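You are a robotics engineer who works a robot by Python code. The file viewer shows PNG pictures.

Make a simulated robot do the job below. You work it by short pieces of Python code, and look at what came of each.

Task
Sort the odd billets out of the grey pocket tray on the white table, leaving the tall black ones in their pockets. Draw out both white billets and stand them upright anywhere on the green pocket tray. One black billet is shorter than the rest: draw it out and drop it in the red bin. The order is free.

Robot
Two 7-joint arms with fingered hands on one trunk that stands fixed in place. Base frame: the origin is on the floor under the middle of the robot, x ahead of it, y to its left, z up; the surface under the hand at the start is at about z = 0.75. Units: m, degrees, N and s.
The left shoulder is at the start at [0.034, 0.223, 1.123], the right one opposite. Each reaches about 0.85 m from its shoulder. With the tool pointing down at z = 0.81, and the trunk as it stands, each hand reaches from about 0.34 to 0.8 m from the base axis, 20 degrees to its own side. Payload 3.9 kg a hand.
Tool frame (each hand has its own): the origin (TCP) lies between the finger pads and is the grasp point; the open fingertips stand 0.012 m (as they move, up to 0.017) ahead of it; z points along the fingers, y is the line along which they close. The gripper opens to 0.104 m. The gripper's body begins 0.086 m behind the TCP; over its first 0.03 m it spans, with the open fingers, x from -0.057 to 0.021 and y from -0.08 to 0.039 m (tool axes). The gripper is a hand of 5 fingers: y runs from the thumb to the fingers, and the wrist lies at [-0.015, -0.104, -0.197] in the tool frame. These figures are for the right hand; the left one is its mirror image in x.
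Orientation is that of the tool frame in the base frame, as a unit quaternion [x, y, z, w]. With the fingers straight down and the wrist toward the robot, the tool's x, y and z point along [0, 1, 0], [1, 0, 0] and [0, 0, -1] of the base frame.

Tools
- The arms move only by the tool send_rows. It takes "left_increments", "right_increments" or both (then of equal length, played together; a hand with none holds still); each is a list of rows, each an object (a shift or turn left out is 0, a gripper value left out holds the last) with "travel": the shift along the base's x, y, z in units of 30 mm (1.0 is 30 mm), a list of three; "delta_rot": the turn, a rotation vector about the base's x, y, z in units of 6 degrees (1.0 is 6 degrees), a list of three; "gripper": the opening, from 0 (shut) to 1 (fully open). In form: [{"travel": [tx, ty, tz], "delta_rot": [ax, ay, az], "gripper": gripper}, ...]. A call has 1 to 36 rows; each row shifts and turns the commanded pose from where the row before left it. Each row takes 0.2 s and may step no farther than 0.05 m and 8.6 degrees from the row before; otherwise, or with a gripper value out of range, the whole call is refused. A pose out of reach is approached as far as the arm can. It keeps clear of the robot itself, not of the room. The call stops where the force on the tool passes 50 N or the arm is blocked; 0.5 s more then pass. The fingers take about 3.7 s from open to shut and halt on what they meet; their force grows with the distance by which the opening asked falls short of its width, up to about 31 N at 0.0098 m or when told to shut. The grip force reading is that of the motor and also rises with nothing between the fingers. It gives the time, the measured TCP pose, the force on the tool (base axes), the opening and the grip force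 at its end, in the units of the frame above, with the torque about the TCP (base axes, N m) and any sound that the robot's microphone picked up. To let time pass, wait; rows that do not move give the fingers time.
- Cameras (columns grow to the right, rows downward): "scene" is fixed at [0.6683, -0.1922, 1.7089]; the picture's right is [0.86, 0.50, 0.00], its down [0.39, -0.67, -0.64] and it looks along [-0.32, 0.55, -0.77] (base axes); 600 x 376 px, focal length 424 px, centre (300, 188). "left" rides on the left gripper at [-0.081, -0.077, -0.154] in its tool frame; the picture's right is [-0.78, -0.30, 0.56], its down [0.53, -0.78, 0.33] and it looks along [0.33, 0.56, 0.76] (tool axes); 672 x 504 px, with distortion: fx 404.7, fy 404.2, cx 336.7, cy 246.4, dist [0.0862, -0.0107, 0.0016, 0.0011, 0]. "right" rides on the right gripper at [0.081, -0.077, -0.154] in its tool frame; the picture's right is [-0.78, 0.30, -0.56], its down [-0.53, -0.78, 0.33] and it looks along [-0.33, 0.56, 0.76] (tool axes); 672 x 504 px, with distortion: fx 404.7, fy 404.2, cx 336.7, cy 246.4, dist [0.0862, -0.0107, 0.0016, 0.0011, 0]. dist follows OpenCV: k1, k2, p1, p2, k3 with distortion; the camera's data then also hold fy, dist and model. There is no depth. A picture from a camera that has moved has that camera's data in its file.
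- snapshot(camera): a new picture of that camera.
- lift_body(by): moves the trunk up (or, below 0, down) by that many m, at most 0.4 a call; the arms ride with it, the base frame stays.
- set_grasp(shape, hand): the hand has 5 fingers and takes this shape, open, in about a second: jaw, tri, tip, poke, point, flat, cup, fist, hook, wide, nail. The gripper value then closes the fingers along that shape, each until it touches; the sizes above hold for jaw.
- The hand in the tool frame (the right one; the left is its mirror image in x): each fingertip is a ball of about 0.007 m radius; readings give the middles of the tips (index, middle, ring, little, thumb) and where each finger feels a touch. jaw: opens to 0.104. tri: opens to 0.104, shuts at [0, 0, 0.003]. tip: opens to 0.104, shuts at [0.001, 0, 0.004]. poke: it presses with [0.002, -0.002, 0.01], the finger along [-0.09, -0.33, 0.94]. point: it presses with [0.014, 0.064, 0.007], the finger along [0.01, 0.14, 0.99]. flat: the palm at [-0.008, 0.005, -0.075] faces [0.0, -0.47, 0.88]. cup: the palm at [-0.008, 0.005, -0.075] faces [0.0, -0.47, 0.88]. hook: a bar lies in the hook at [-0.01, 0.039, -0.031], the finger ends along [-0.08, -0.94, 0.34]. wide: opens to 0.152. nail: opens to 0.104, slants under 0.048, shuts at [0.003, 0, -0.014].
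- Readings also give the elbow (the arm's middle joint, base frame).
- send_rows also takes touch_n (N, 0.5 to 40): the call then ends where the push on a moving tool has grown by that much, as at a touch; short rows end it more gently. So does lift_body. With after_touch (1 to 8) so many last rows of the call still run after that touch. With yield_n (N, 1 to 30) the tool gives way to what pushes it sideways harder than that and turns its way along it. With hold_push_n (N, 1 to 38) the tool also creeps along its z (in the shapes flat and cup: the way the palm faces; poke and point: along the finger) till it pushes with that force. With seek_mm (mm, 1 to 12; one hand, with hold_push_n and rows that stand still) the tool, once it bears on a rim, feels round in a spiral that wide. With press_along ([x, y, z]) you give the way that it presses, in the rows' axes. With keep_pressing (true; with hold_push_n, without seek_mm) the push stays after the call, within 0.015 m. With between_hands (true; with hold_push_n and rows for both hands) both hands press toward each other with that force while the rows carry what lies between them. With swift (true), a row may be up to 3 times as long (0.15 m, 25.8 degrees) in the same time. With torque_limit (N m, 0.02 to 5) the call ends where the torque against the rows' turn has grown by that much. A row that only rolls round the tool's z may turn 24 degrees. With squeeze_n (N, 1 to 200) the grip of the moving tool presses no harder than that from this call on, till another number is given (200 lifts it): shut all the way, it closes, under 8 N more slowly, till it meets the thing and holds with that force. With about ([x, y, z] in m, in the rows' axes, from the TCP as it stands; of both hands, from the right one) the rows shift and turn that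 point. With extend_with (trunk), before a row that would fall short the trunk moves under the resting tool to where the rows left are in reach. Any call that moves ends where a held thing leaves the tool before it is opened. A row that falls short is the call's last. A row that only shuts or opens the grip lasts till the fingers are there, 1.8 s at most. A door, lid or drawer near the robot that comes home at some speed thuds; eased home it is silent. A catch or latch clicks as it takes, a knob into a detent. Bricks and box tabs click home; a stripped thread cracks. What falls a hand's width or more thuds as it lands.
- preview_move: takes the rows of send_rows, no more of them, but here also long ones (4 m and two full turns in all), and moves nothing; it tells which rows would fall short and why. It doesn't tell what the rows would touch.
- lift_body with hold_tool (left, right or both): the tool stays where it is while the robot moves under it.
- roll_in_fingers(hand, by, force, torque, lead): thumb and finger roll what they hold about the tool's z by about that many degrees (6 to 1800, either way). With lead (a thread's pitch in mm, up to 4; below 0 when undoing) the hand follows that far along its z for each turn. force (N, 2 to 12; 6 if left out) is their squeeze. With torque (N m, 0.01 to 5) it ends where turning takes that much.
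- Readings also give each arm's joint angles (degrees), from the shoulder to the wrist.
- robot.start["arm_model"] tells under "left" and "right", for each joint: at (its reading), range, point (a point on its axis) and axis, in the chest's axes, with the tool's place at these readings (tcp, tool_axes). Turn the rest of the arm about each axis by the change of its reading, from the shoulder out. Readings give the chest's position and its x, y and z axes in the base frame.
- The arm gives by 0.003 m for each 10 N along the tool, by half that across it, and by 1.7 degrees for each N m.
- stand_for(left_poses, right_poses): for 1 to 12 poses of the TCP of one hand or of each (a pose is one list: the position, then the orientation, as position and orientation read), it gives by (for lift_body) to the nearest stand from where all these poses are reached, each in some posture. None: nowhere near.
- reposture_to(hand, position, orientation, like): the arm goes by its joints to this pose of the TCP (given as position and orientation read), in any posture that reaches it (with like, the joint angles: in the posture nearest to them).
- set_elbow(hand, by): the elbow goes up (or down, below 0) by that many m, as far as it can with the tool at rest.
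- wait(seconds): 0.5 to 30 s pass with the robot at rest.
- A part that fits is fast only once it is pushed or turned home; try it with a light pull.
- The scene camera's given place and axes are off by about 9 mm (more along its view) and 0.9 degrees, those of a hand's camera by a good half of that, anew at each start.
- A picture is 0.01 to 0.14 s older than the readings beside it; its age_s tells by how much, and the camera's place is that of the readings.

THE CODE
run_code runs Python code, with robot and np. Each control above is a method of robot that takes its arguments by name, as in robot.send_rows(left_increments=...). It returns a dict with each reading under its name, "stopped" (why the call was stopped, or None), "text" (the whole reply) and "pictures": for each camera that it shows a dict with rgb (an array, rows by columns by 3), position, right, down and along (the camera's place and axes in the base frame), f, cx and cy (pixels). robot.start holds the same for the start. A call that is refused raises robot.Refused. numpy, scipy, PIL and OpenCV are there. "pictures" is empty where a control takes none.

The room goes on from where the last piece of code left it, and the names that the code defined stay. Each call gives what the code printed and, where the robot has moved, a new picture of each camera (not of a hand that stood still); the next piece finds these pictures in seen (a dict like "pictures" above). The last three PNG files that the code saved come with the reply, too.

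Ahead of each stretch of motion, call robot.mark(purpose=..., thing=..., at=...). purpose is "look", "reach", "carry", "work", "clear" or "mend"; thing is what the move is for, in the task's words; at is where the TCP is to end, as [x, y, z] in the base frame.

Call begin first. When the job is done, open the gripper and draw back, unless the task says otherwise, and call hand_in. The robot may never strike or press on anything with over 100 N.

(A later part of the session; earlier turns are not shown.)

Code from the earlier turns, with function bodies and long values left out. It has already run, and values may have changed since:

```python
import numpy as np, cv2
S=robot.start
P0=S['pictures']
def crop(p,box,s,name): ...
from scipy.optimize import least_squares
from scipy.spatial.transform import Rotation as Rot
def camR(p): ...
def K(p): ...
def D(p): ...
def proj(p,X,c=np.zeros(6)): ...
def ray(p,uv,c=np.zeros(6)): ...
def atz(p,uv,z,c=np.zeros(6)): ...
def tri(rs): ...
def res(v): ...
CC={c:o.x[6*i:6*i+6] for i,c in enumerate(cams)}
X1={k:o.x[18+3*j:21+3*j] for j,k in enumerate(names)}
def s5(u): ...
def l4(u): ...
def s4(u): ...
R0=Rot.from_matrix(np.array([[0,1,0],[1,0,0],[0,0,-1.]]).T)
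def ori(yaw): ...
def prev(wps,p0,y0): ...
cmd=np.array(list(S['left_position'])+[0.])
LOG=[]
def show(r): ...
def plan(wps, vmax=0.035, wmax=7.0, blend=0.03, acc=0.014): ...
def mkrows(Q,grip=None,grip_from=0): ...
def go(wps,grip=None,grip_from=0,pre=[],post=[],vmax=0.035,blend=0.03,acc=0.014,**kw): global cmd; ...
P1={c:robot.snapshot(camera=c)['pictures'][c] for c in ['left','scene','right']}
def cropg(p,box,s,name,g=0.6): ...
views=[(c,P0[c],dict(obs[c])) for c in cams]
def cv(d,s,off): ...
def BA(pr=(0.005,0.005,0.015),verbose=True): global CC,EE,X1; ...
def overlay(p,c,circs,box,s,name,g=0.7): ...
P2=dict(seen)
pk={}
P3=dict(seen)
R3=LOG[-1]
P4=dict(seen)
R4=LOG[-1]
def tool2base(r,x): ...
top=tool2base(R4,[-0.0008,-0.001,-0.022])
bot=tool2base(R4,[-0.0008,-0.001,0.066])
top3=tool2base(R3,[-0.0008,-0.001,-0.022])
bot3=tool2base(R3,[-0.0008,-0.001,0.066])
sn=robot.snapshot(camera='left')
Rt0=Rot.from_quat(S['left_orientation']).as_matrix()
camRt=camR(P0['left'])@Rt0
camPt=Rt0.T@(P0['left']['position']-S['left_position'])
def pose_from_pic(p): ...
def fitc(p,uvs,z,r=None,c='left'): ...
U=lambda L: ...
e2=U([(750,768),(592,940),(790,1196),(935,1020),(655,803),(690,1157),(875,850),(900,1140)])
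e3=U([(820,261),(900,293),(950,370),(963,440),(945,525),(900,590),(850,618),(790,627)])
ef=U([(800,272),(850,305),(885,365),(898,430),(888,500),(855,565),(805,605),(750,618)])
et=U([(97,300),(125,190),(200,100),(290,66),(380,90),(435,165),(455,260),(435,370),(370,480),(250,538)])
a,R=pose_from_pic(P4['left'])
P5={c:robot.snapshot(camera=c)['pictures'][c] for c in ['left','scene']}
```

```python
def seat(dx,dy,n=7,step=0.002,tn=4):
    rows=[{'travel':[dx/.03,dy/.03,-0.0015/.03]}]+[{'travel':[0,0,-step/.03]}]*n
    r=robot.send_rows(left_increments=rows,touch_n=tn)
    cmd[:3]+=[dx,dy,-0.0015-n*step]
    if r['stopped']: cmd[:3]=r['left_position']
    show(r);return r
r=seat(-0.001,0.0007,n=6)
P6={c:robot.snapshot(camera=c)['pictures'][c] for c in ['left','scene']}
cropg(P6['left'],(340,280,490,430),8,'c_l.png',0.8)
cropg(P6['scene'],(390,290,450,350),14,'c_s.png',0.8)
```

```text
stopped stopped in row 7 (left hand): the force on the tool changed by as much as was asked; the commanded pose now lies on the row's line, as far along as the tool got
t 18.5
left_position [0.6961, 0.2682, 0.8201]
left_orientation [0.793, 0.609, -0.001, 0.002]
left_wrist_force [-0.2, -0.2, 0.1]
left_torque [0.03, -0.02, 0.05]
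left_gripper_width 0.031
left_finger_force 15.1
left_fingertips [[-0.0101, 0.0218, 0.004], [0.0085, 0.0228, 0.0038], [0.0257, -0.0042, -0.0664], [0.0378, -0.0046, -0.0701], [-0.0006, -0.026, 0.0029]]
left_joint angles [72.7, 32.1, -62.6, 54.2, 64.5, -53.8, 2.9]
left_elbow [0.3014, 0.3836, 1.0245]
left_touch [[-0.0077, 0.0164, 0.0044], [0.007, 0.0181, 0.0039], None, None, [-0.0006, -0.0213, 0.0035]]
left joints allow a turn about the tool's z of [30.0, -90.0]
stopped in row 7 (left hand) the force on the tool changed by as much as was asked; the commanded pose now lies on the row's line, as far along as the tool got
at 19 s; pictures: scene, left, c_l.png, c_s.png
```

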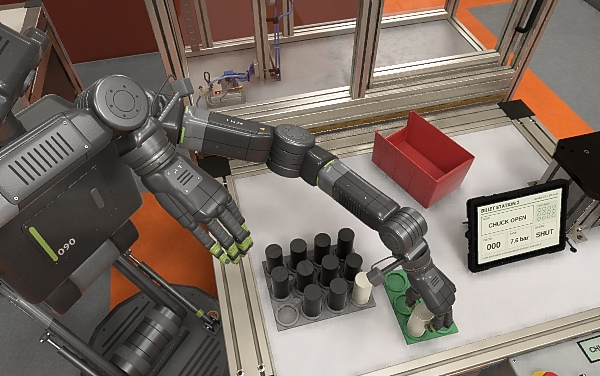

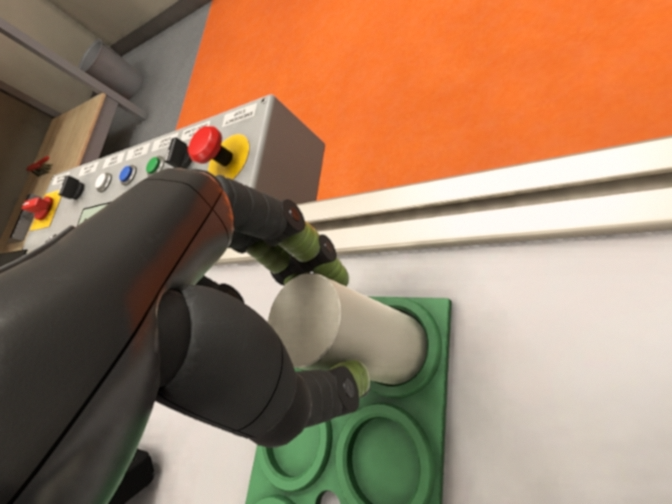

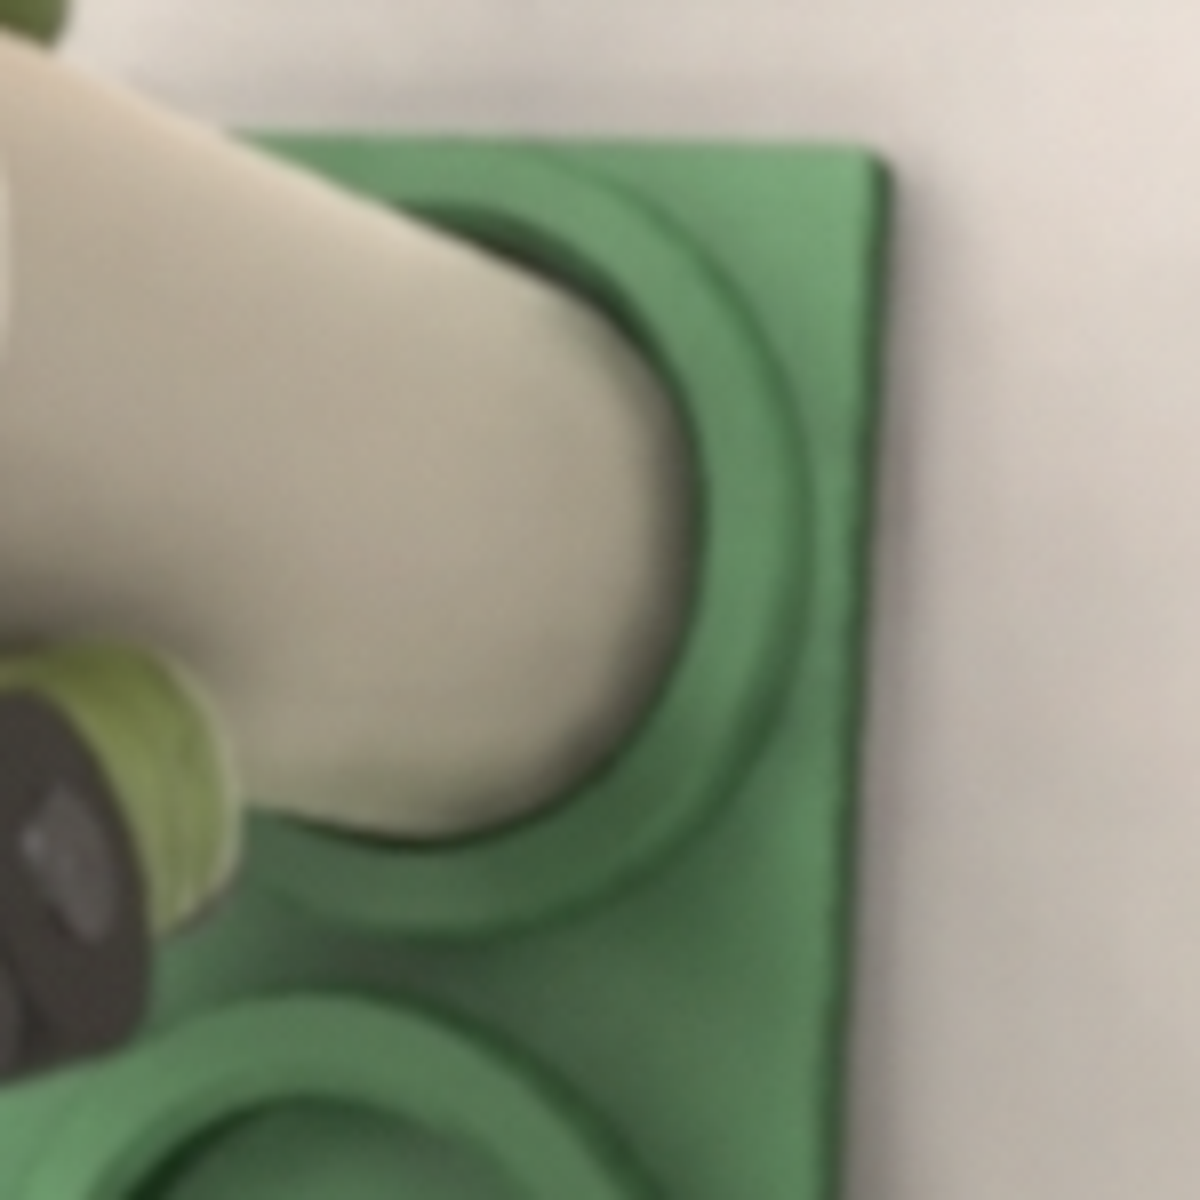

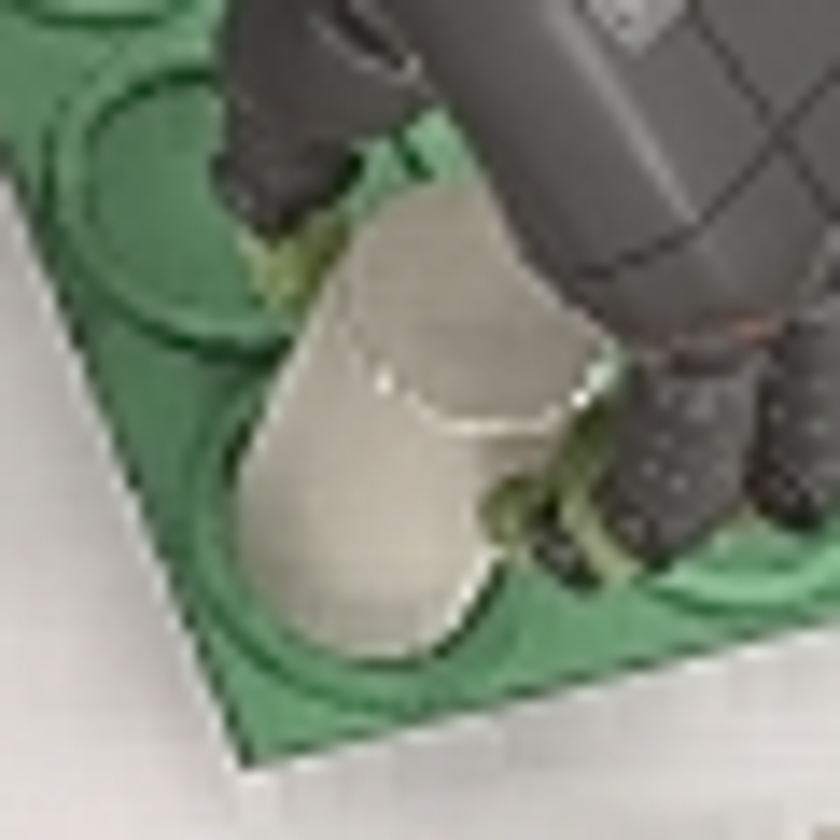

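```python
robot.mark(purpose='clear',thing='near white billet',at=[0.696,0.268,0.87])
r=robot.send_rows(left_increments=[{'gripper':0.6}]);show(r)
assert r['left_gripper_width']>0.055
robot.mark(purpose='reach',thing='far white billet',at=[0.5558,0.276,0.821])
r=go([(cmd[0],cmd[1],0.897,-15),(0.5558,0.276,0.897,0),(0.5558,0.276,0.821,0)],vmax=0.024,acc=0.006,blend=0.028)
P7={c:robot.snapshot(camera=c)['pictures'][c] for c in ['left','scene']}
overlay(P7['left'],CC['left'],[(X1[k],0.0197) for k in ['A4','A3']],(230,200,530,504),4,'c_l.png')
```

```text
stopped None
t 20.3
left_position [0.6965, 0.268, 0.8213]
left_orientation [0.793, 0.609, -0.001, 0.003]
left_wrist_force [0.0, 0.3, 0.2]
left_torque [0.0, -0.01, 0.02]
left_gripper_width 0.0634
left_finger_force 0.1
left_fingertips [[-0.0084, 0.0383, 0.0041], [0.0079, 0.0372, 0.0055], [0.0254, -0.0061, -0.0559], [0.0364, -0.0074, -0.0633], [0.0, -0.0395, 0.003]]
left_joint angles [72.5, 32.3, -62.5, 54.4, 64.4, -53.7, 3.0]
left_elbow [0.3001, 0.381, 1.023]
left_mean force [-0.05, -0.36, 0.18]
right_mean force [-0.11, -0.07, 0.08]
left joints allow a turn about the tool's z of [30.0, -90.0]
stopped None
t 23.8
left_position [0.5537, 0.2759, 0.8225]
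left_orientation [0.707, 0.707, 0.0, 0.001]
left_wrist_force [0.1, 0.6, -0.2]
left_torque [0.02, 0.01, -0.02]
left_gripper_width 0.0632
left_finger_force 0.0
left_fingertips [[-0.0084, 0.0383, 0.0041], [0.0079, 0.0372, 0.0055], [0.0254, -0.0061, -0.0559], [0.0375, -0.0075, -0.062], [0.0, -0.0395, 0.003]]
left_joint angles [62.2, 54.3, -64.7, 100.7, 45.1, -64.8, 47.7]
left_elbow [0.2118, 0.477, 1.0209]
left joints allow a turn about the tool's z of [140.0, -150.0]
at 24 s; pictures: scene, left, c_l.png
```

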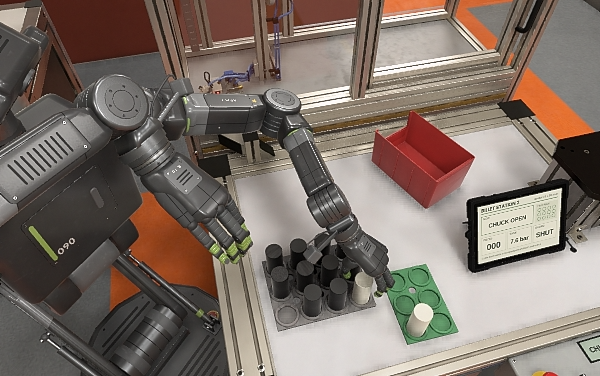

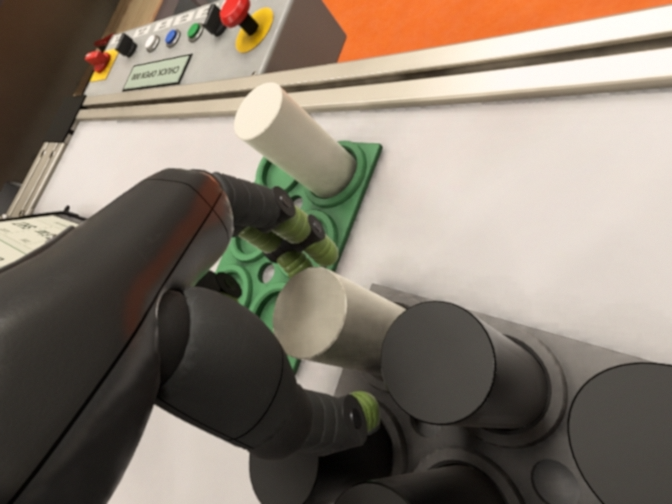

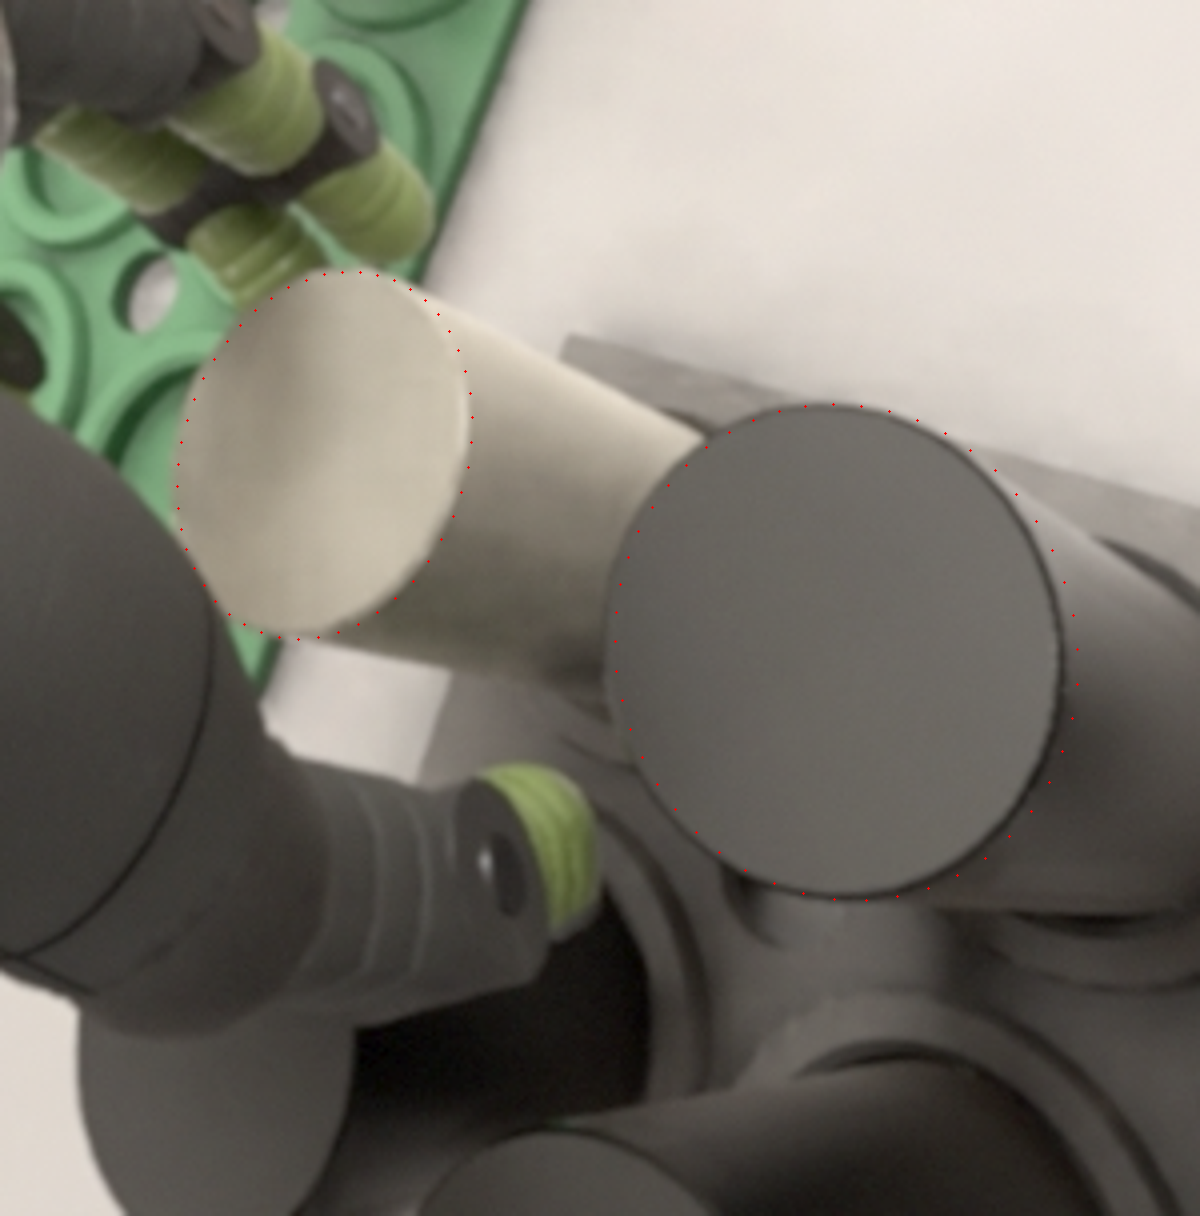

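```python
a,R=pose_from_pic(P7['left']);print(a)
now=atz(P7['left'],(309.5,312.2),0.842,CC['left']);want=atz(P7['left'],(304,319),0.842+0.001,CC['left'])
d=np.clip((now-want)[:2],-.004,.004);print(now,d)
r=robot.send_rows(left_increments=[{'travel':[d[0]/.03,d[1]/.03,-0.001/.03],'gripper':0.52},{'gripper':0.0},{}],squeeze_n=15);cmd[:3]+=[d[0],d[1],-.001]
show(r);Rg2=r
```

```text
[0.55531729 0.27609012 0.82235554]
[0.55566969 0.27558794 0.842     ] [ 0.00191133 -0.00294428]
stopped None
t 26.1
left_position [0.5564, 0.2739, 0.8208]
left_orientation [0.707, 0.707, 0.0, 0.001]
left_wrist_force [0.1, 0.4, 0.0]
left_torque [0.02, 0.03, -0.02]
left_gripper_width 0.0343
left_finger_force 10.2
left_fingertips [[-0.0085, 0.0228, 0.0029], [0.009, 0.0236, 0.0029], [0.0243, -0.0076, -0.0617], [0.0351, -0.0084, -0.0678], [-0.0003, -0.0246, 0.0028]]
left_joint angles [62.2, 53.7, -64.8, 100.3, 44.8, -64.8, 47.9]
left_elbow [0.2154, 0.4758, 1.0181]
left_mean force [-0.21, 0.13, -0.12]
left_touch [[-0.0071, 0.0174, 0.0042], [0.007, 0.0196, 0.0034], None, None, [-0.0001, -0.0196, 0.0031]]
right_mean force [0.19, -0.2, -0.19]
left joints allow a turn about the tool's z of [140.0, -170.0]
at 26 s; pictures: scene, left
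```

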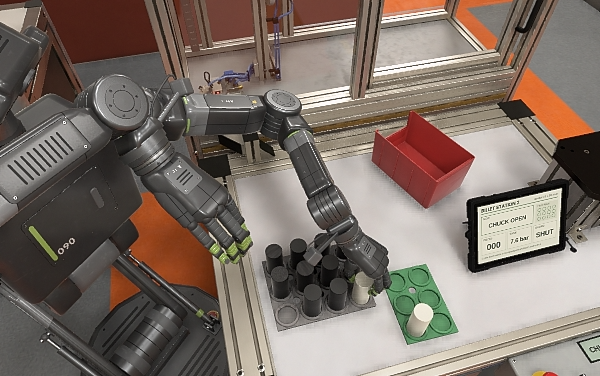

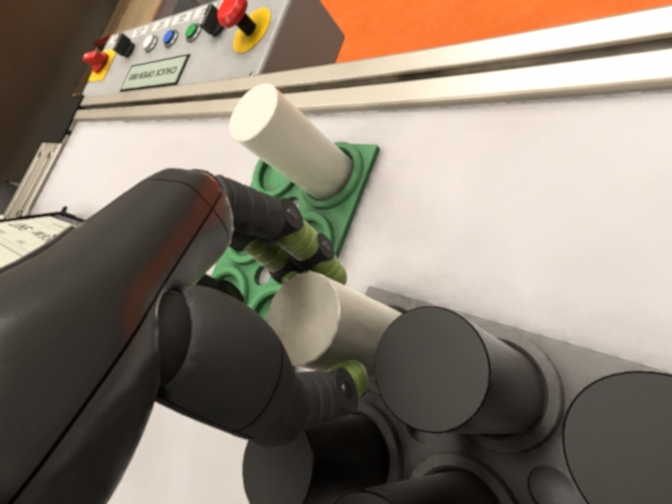

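```python
print(cmd)
off=cmd[:3]-np.array(Rg2['left_position'])
robot.mark(purpose='carry',thing='far white billet',at=[0.6135,0.3518,0.821])
tx,ty=0.6135+off[0]*.5,0.3515+off[1]*.5
r=go([(cmd[0],cmd[1],0.875,0),(tx,ty,0.875,0),(tx,ty,cmd[2]+0.013,0)],vmax=0.02,acc=0.005,blend=0.025)
P8={c:robot.snapshot(camera=c)['pictures'][c] for c in ['left','scene']}
cropg(P8['left'],(340,280,490,430),8,'c_l.png',0.8)
cropg(P8['scene'],(370,245,430,305),14,'c_s.png',0.8)
```

```text
[0.55771133 0.27305572 0.82       0.        ]
stopped None
t 29.2
left_position [0.6122, 0.3515, 0.8338]
left_orientation [0.707, 0.707, 0.0, 0.001]
left_wrist_force [-0.6, -0.7, -1.8]
left_torque [-0.02, 0.01, -0.02]
left_gripper_width 0.0321
left_finger_force 15.2
left_fingertips [[-0.0087, 0.0221, 0.0035], [0.009, 0.0233, 0.0034], [0.0248, -0.0036, -0.0664], [0.0366, -0.0052, -0.0707], [-0.0003, -0.0246, 0.0028]]
left_joint angles [66.4, 52.9, -62.6, 81.8, 55.7, -58.4, 29.3]
left_elbow [0.2262, 0.4734, 1.0315]
left_touch [[-0.0064, 0.0179, 0.0036], [0.0068, 0.0187, 0.0046], None, None, [0.0002, -0.0205, 0.0031]]
left joints allow a turn about the tool's z of [80.0, -120.0]
at 29 s; pictures: scene, left, c_l.png, c_s.png
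```

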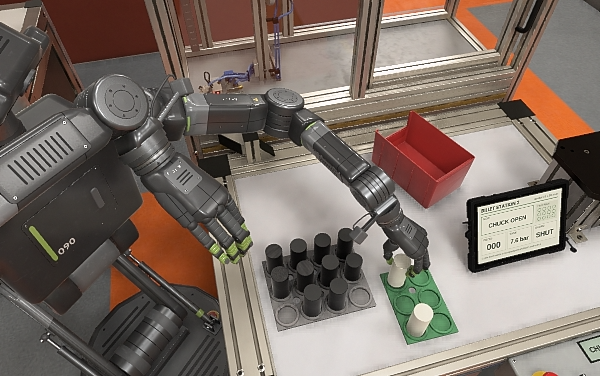

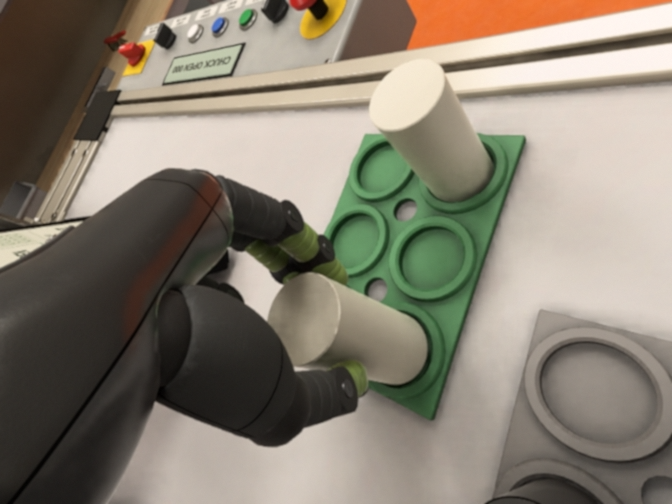

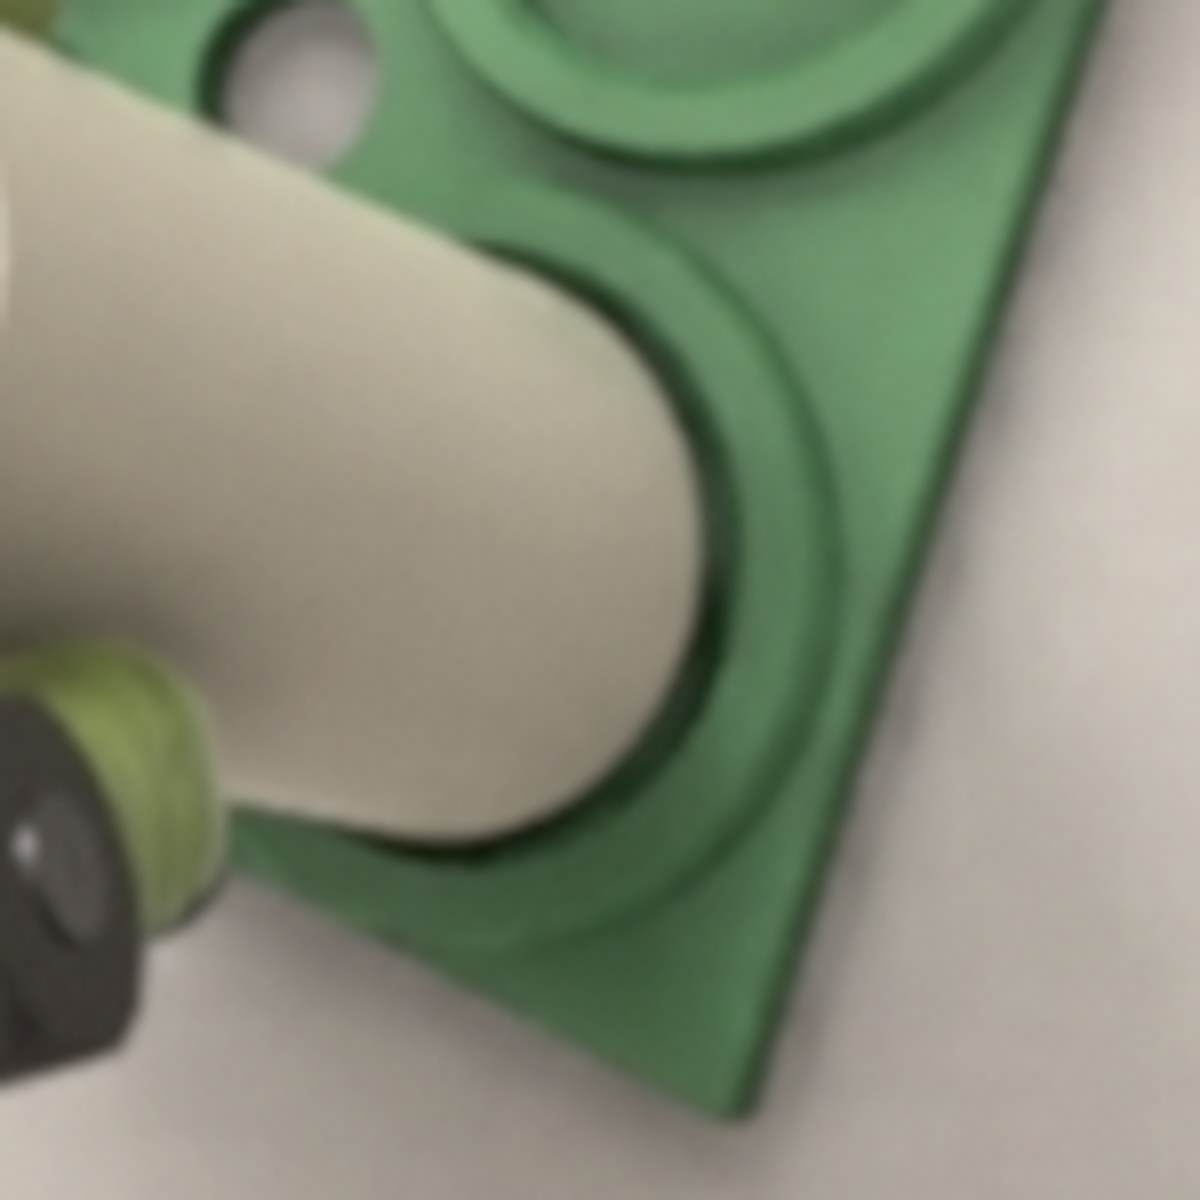

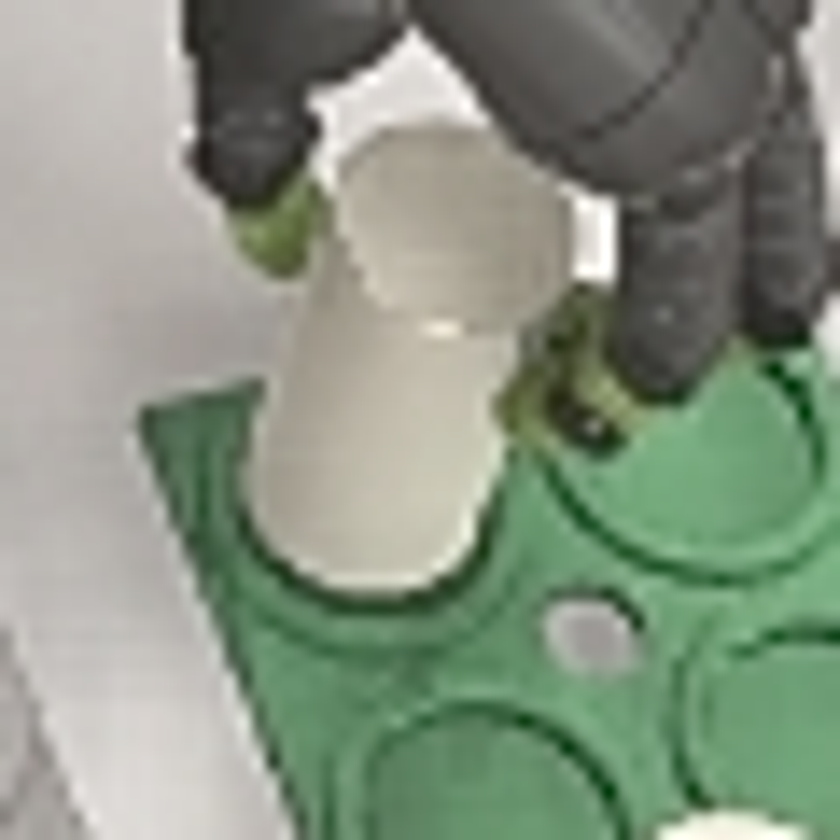

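```python
r=seat(0.001,0.001,n=8)
P9={c:robot.snapshot(camera=c)['pictures'][c] for c in ['left','scene']}
cropg(P9['left'],(340,280,490,430),6,'c_l.png',0.8)
cropg(P9['scene'],(370,245,430,305),12,'c_s.png',0.8)
```

```text
stopped stopped in row 9 (left hand): the force on the tool changed by as much as was asked; the commanded pose now lies on the row's line, as far along as the tool got
t 31.6
left_position [0.6142, 0.3531, 0.8211]
left_orientation [0.707, 0.707, 0.0, 0.001]
left_wrist_force [-0.5, -0.4, 0.2]
left_torque [0.0, 0.01, 0.01]
left_gripper_width 0.0323
left_finger_force 14.7
left_fingertips [[-0.0087, 0.0221, 0.0035], [0.009, 0.0233, 0.0034], [0.0248, -0.0036, -0.0664], [0.0366, -0.0052, -0.0707], [-0.0003, -0.0246, 0.0028]]
left_joint angles [65.1, 52.3, -62.6, 80.5, 55.2, -56.7, 28.9]
left_elbow [0.2245, 0.47, 1.0256]
left_touch [[-0.0069, 0.0176, 0.0042], [0.0073, 0.0178, 0.0036], None, None, [0.0, -0.0208, 0.0033]]
left joints allow a turn about the tool's z of [80.0, -120.0]
stopped in row 9 (left hand) the force on the tool changed by as much as was asked; the commanded pose now lies on the row's line, as far along as the tool got
at 32 s; pictures: scene, left, c_l.png, c_s.png
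```

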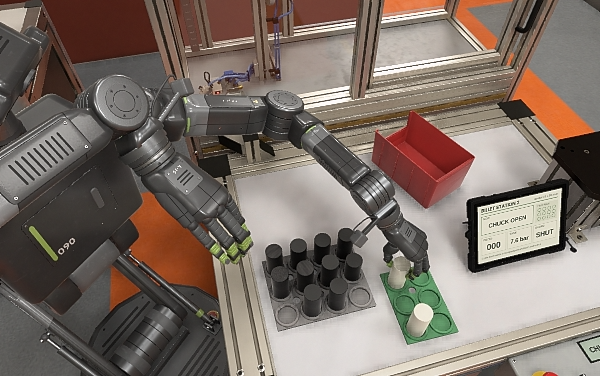

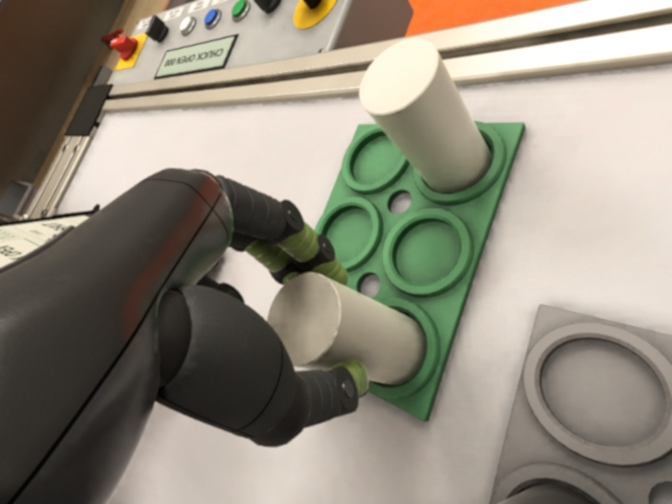

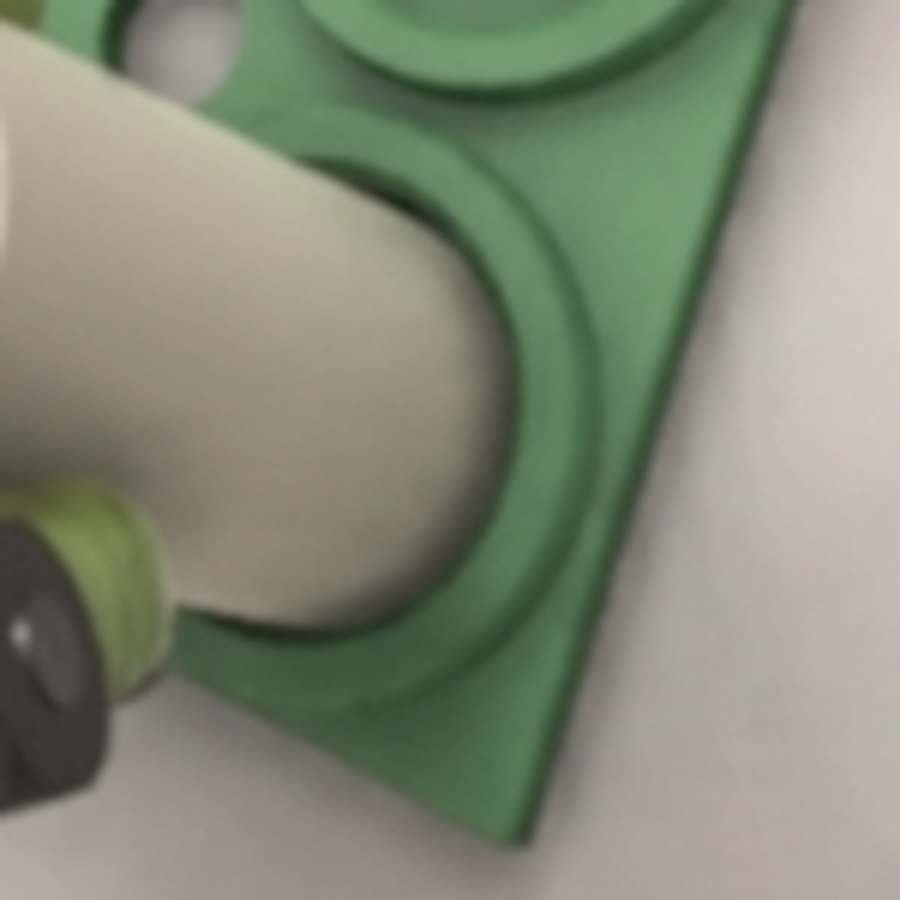

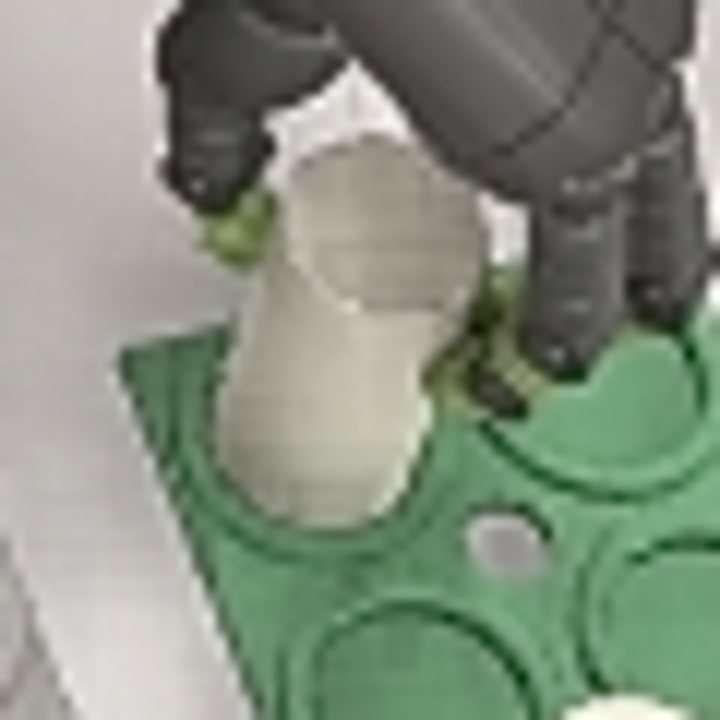

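```python
cropg(P0['scene'],(235,40,335,135),10,'c_s.png',0.7)
cropg(P7['left'],(130,250,400,504),4,'c_l.png',0.6)
cropg(P7['scene'],(320,220,410,310),10,'c_r.png',0.6)
a,R=pose_from_pic(P8['left'])
for uh,us in [((262,395),(255,70)),((320,396),(255,135)),((352,380),(280,230))]:
    X,e=tri([ray(P8['left'],uh,CC['left']),ray(P8['scene'],np.array(us)/14+[370,245]-.5,CC['scene'])]);print(R.inv().apply(X-a).round(4),e)
```

```text
[-0.0051 -0.0367 -0.0581] [np.float64(0.004499167793463514), np.float64(0.004499167793463622)]
[ 0.0028 -0.0341 -0.0223] [np.float64(0.0010047489555032338), np.float64(0.0010047489555031809)]
[ 0.0029 -0.0259  0.0036] [np.float64(0.0002026835167668073), np.float64(0.00020268351676711586)]
at 32 s; pictures: c_s.png, c_l.png, c_r.png
```

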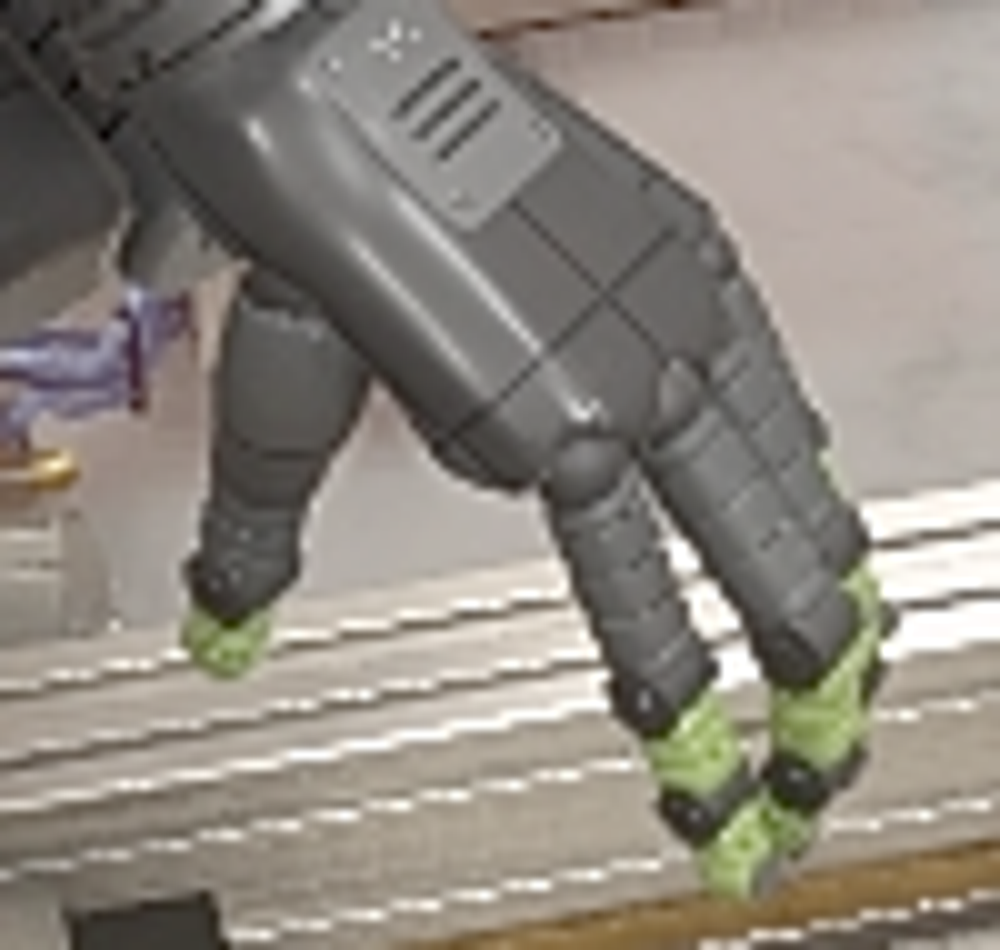

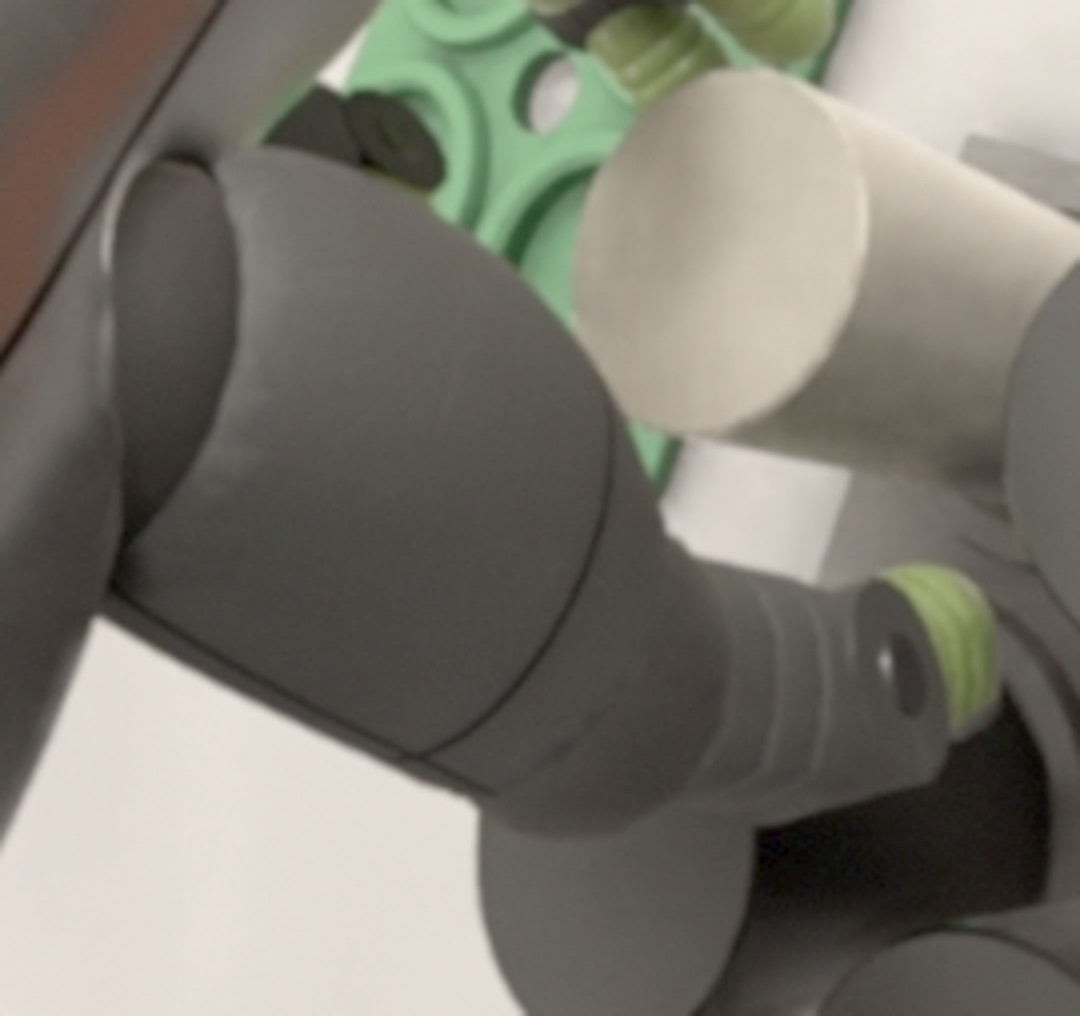

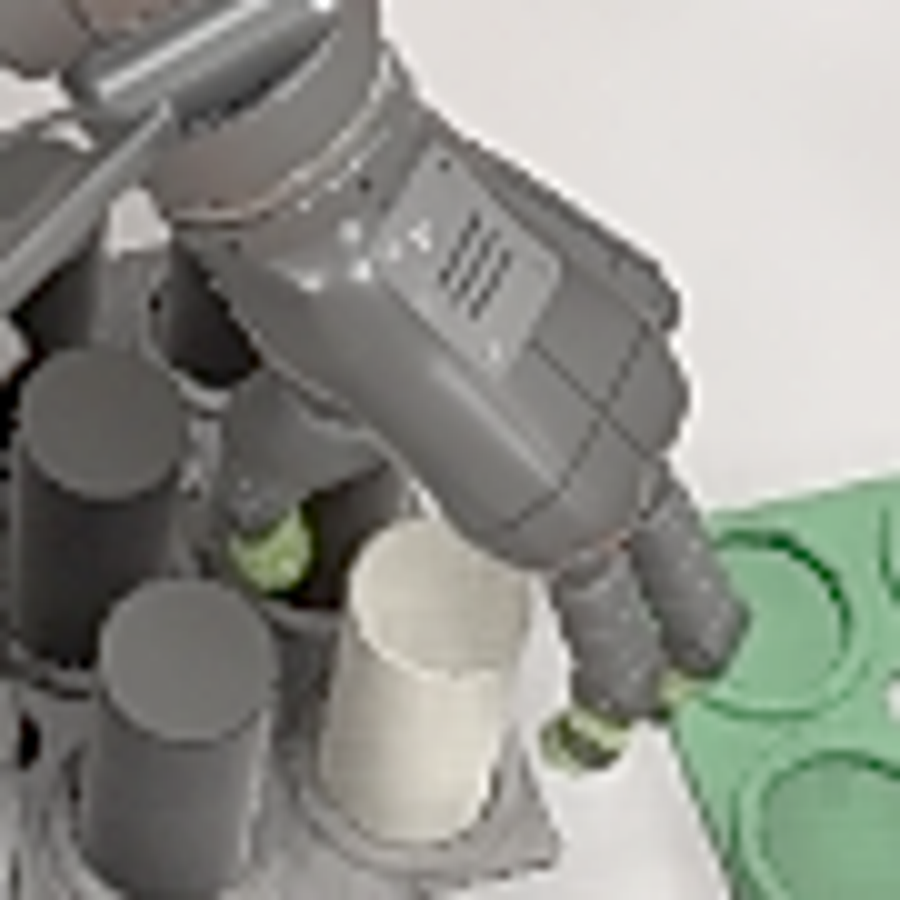

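```python
robot.mark(purpose='clear',thing='far white billet',at=[0.614,0.353,0.87])
r=robot.send_rows(left_increments=[{'gripper':0.56}]);print(r['left_gripper_width'],r['left_position'])
assert r['left_gripper_width']>0.052
cmd[:2]=[tx+0.001,ty+0.001]
robot.mark(purpose='reach',thing='short black billet',at=[0.514,0.3185,0.806])
r=go([(cmd[0],cmd[1],0.893,0),(0.5152,0.3180,0.893,0),(0.5152,0.3180,0.805,0)],vmax=0.02,acc=0.005,blend=0.025)
P10={c:robot.snapshot(camera=c)['pictures'][c] for c in ['left','scene']}
overlay(P10['left'],CC['left'],[(X1[k],0.0197) for k in ['B4','B3']],(230,200,530,504),4,'c_l.png',0.55)
```

```text
0.0586 [0.6138, 0.353, 0.8211]
stopped None
t 37.0
left_position [0.5147, 0.3188, 0.8049]
left_orientation [0.707, 0.707, 0.0, 0.001]
left_wrist_force [0.9, 0.0, 0.7]
left_torque [-0.02, 0.01, 0.0]
left_gripper_width 0.0584
left_finger_force 0.0
left_fingertips [[-0.0091, 0.0358, 0.0048], [0.0081, 0.0355, 0.0039], [0.0251, -0.0063, -0.0546], [0.0369, -0.009, -0.0627], [0.0004, -0.0372, 0.0029]]
left_joint angles [55.9, 63.7, -63.4, 106.3, 45.3, -58.7, 47.8]
left_elbow [0.1679, 0.5094, 1.0292]
left joints allow a turn about the tool's z of [190.0, -140.0]
at 37 s; pictures: scene, left, c_l.png
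```

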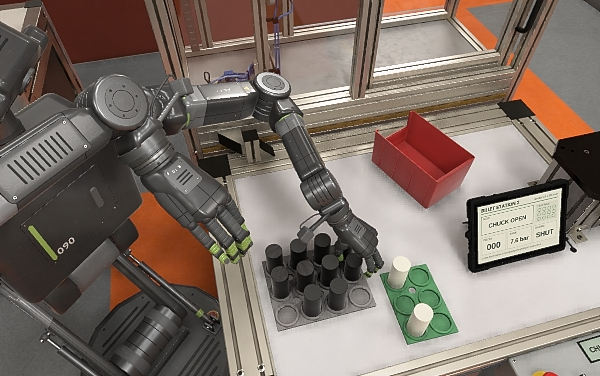

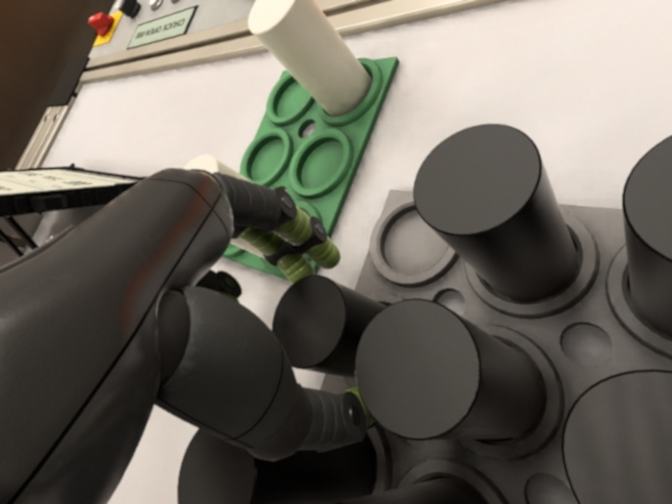

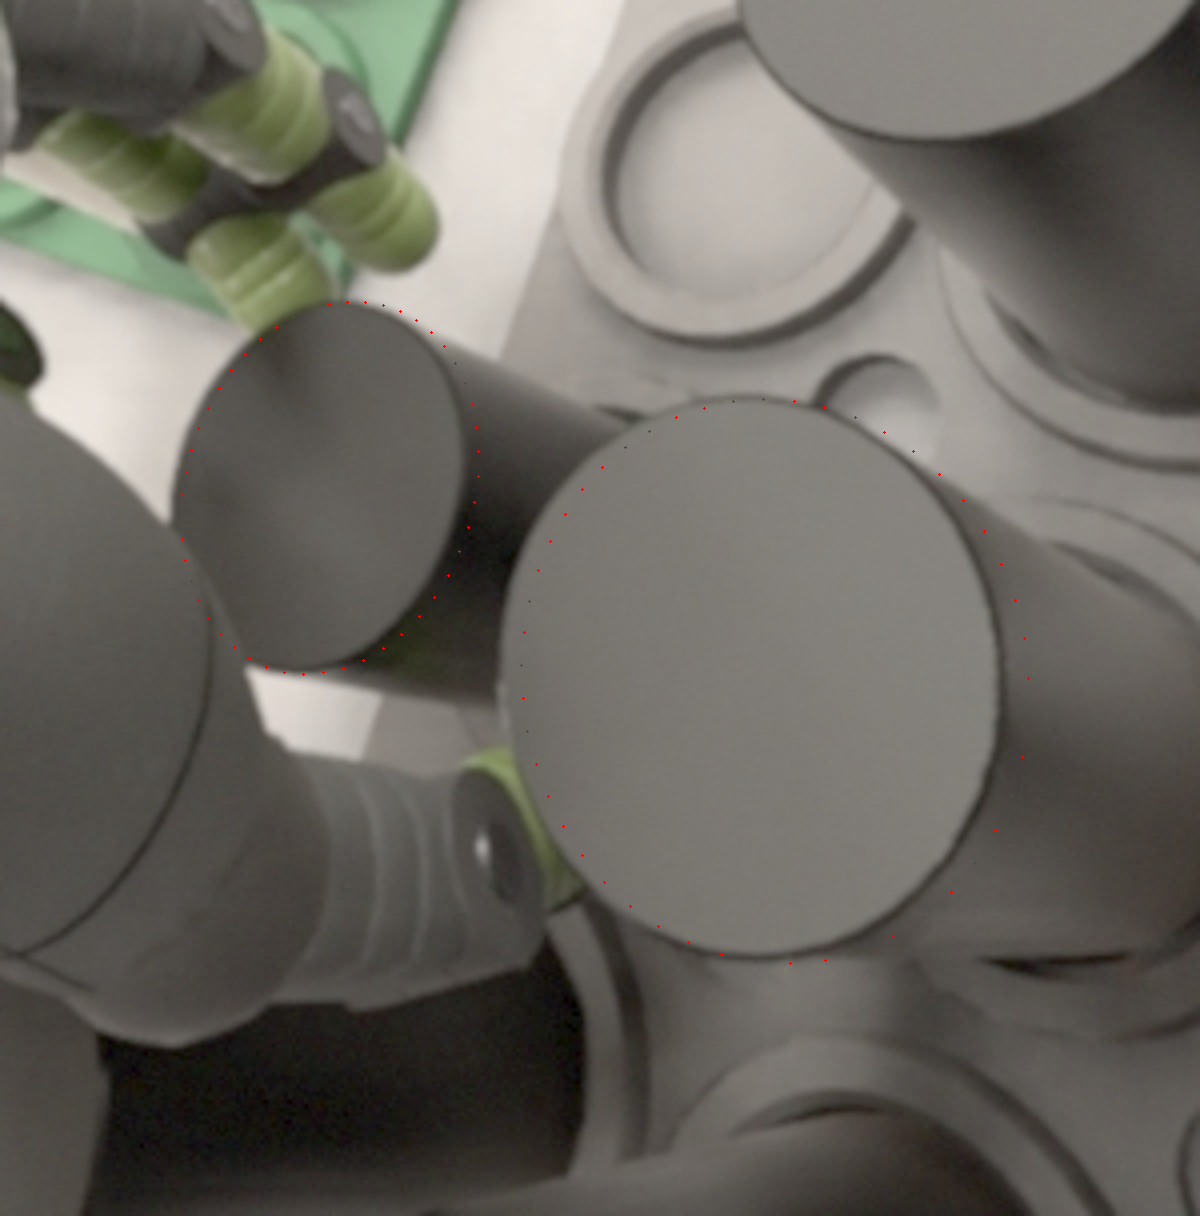

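```python
r=robot.send_rows(left_increments=[{'gripper':0.0},{}],squeeze_n=15);show(r)
rim=np.array([atz(P0['scene'],s5(u),0.875,CC['scene']) for u in [(437,457),(624,336),(308,105),(135,203)]]);print(rim.round(3),rim.mean(0))
def plane(p,c,a,b):
    o,d1=ray(p,a,CC[c]);_,d2=ray(p,b,CC[c]);n=np.cross(d1,d2);return n/np.linalg.norm(n),o
n1,o1=plane(P0['scene'],'scene',(270,137),(480,99));n2,o2=plane(P0['left'],'left',(150,432),(222,500))
for x in [0.2,0.5]:
    X=np.linalg.solve(np.array([n1,n2,[1,0,0]]),[n1@o1,n2@o2,x]);print('strip',X.round(3),(X[1]-X[0])*.7071)
print(prev([(cmd[0],cmd[1],0.92,0),(0.53,0.52,0.96,10),(0.525,0.71,0.96,20),(0.525,0.71,0.845,20),(0.525,0.71,0.97,20)],cmd[:3],0)['text'])
```

```text
stopped None
t 39.0
left_position [0.5146, 0.3189, 0.8049]
left_orientation [0.707, 0.707, 0.0, 0.001]
left_wrist_force [0.3, -0.6, -0.7]
left_torque [0.0, -0.04, -0.01]
left_gripper_width 0.0313
left_finger_force 14.8
left_fingertips [[-0.0093, 0.022, 0.0042], [0.0093, 0.021, 0.0037], [0.0262, -0.0071, -0.0605], [0.0365, -0.008, -0.0677], [0.0001, -0.0261, 0.0031]]
left_joint angles [55.9, 63.7, -63.4, 106.4, 45.3, -58.7, 47.8]
left_elbow [0.1679, 0.5094, 1.0292]
left_mean force [0.03, -0.14, -0.2]
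left_touch [[-0.007, 0.0168, 0.0044], [0.0069, 0.0171, 0.0038], None, None, [-0.0018, -0.0211, 0.0032]]
right_mean force [0.01, -0.09, 0.09]
left joints allow a turn about the tool's z of [190.0, -140.0]
[[0.606 0.603 0.875]
 [0.664 0.735 0.875]
 [0.451 0.831 0.875]
 [0.397 0.701 0.875]] [0.5294324 0.7174725 0.875    ]
strip [0.2   0.634 0.836] 0.3067937974957474
strip [0.5   0.939 0.831] 0.31073800331113044
every row is in reach
left fingertips at the last pose, as now bent (base frame): [[0.548, 0.71, 0.965], [0.541, 0.726, 0.965], [0.509, 0.732, 1.03], [0.504, 0.742, 1.036], [0.5, 0.702, 0.966]]
at 39 s; pictures: scene, left
```

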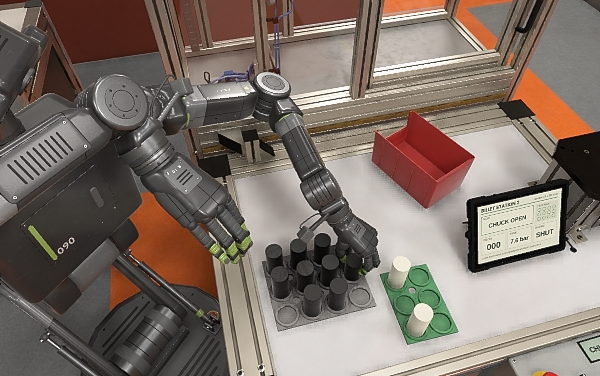

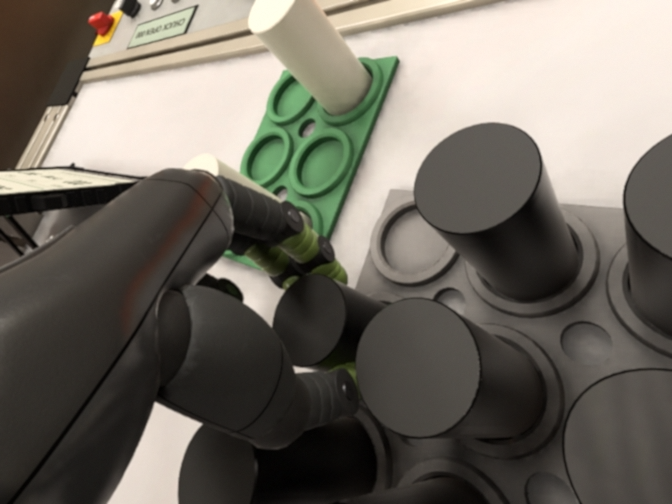

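```python
P11=dict(seen)
cropg(P4['scene'],(130,0,430,200),5,'c_s.png',0.9)
cropg(P0['left'],(90,380,330,504),6,'c_l.png',0.8)
cropg(P0['scene'],(400,0,600,160),6,'c_r.png',0.9)
```

```text
at 39 s; pictures: c_s.png, c_l.png, c_r.png
```

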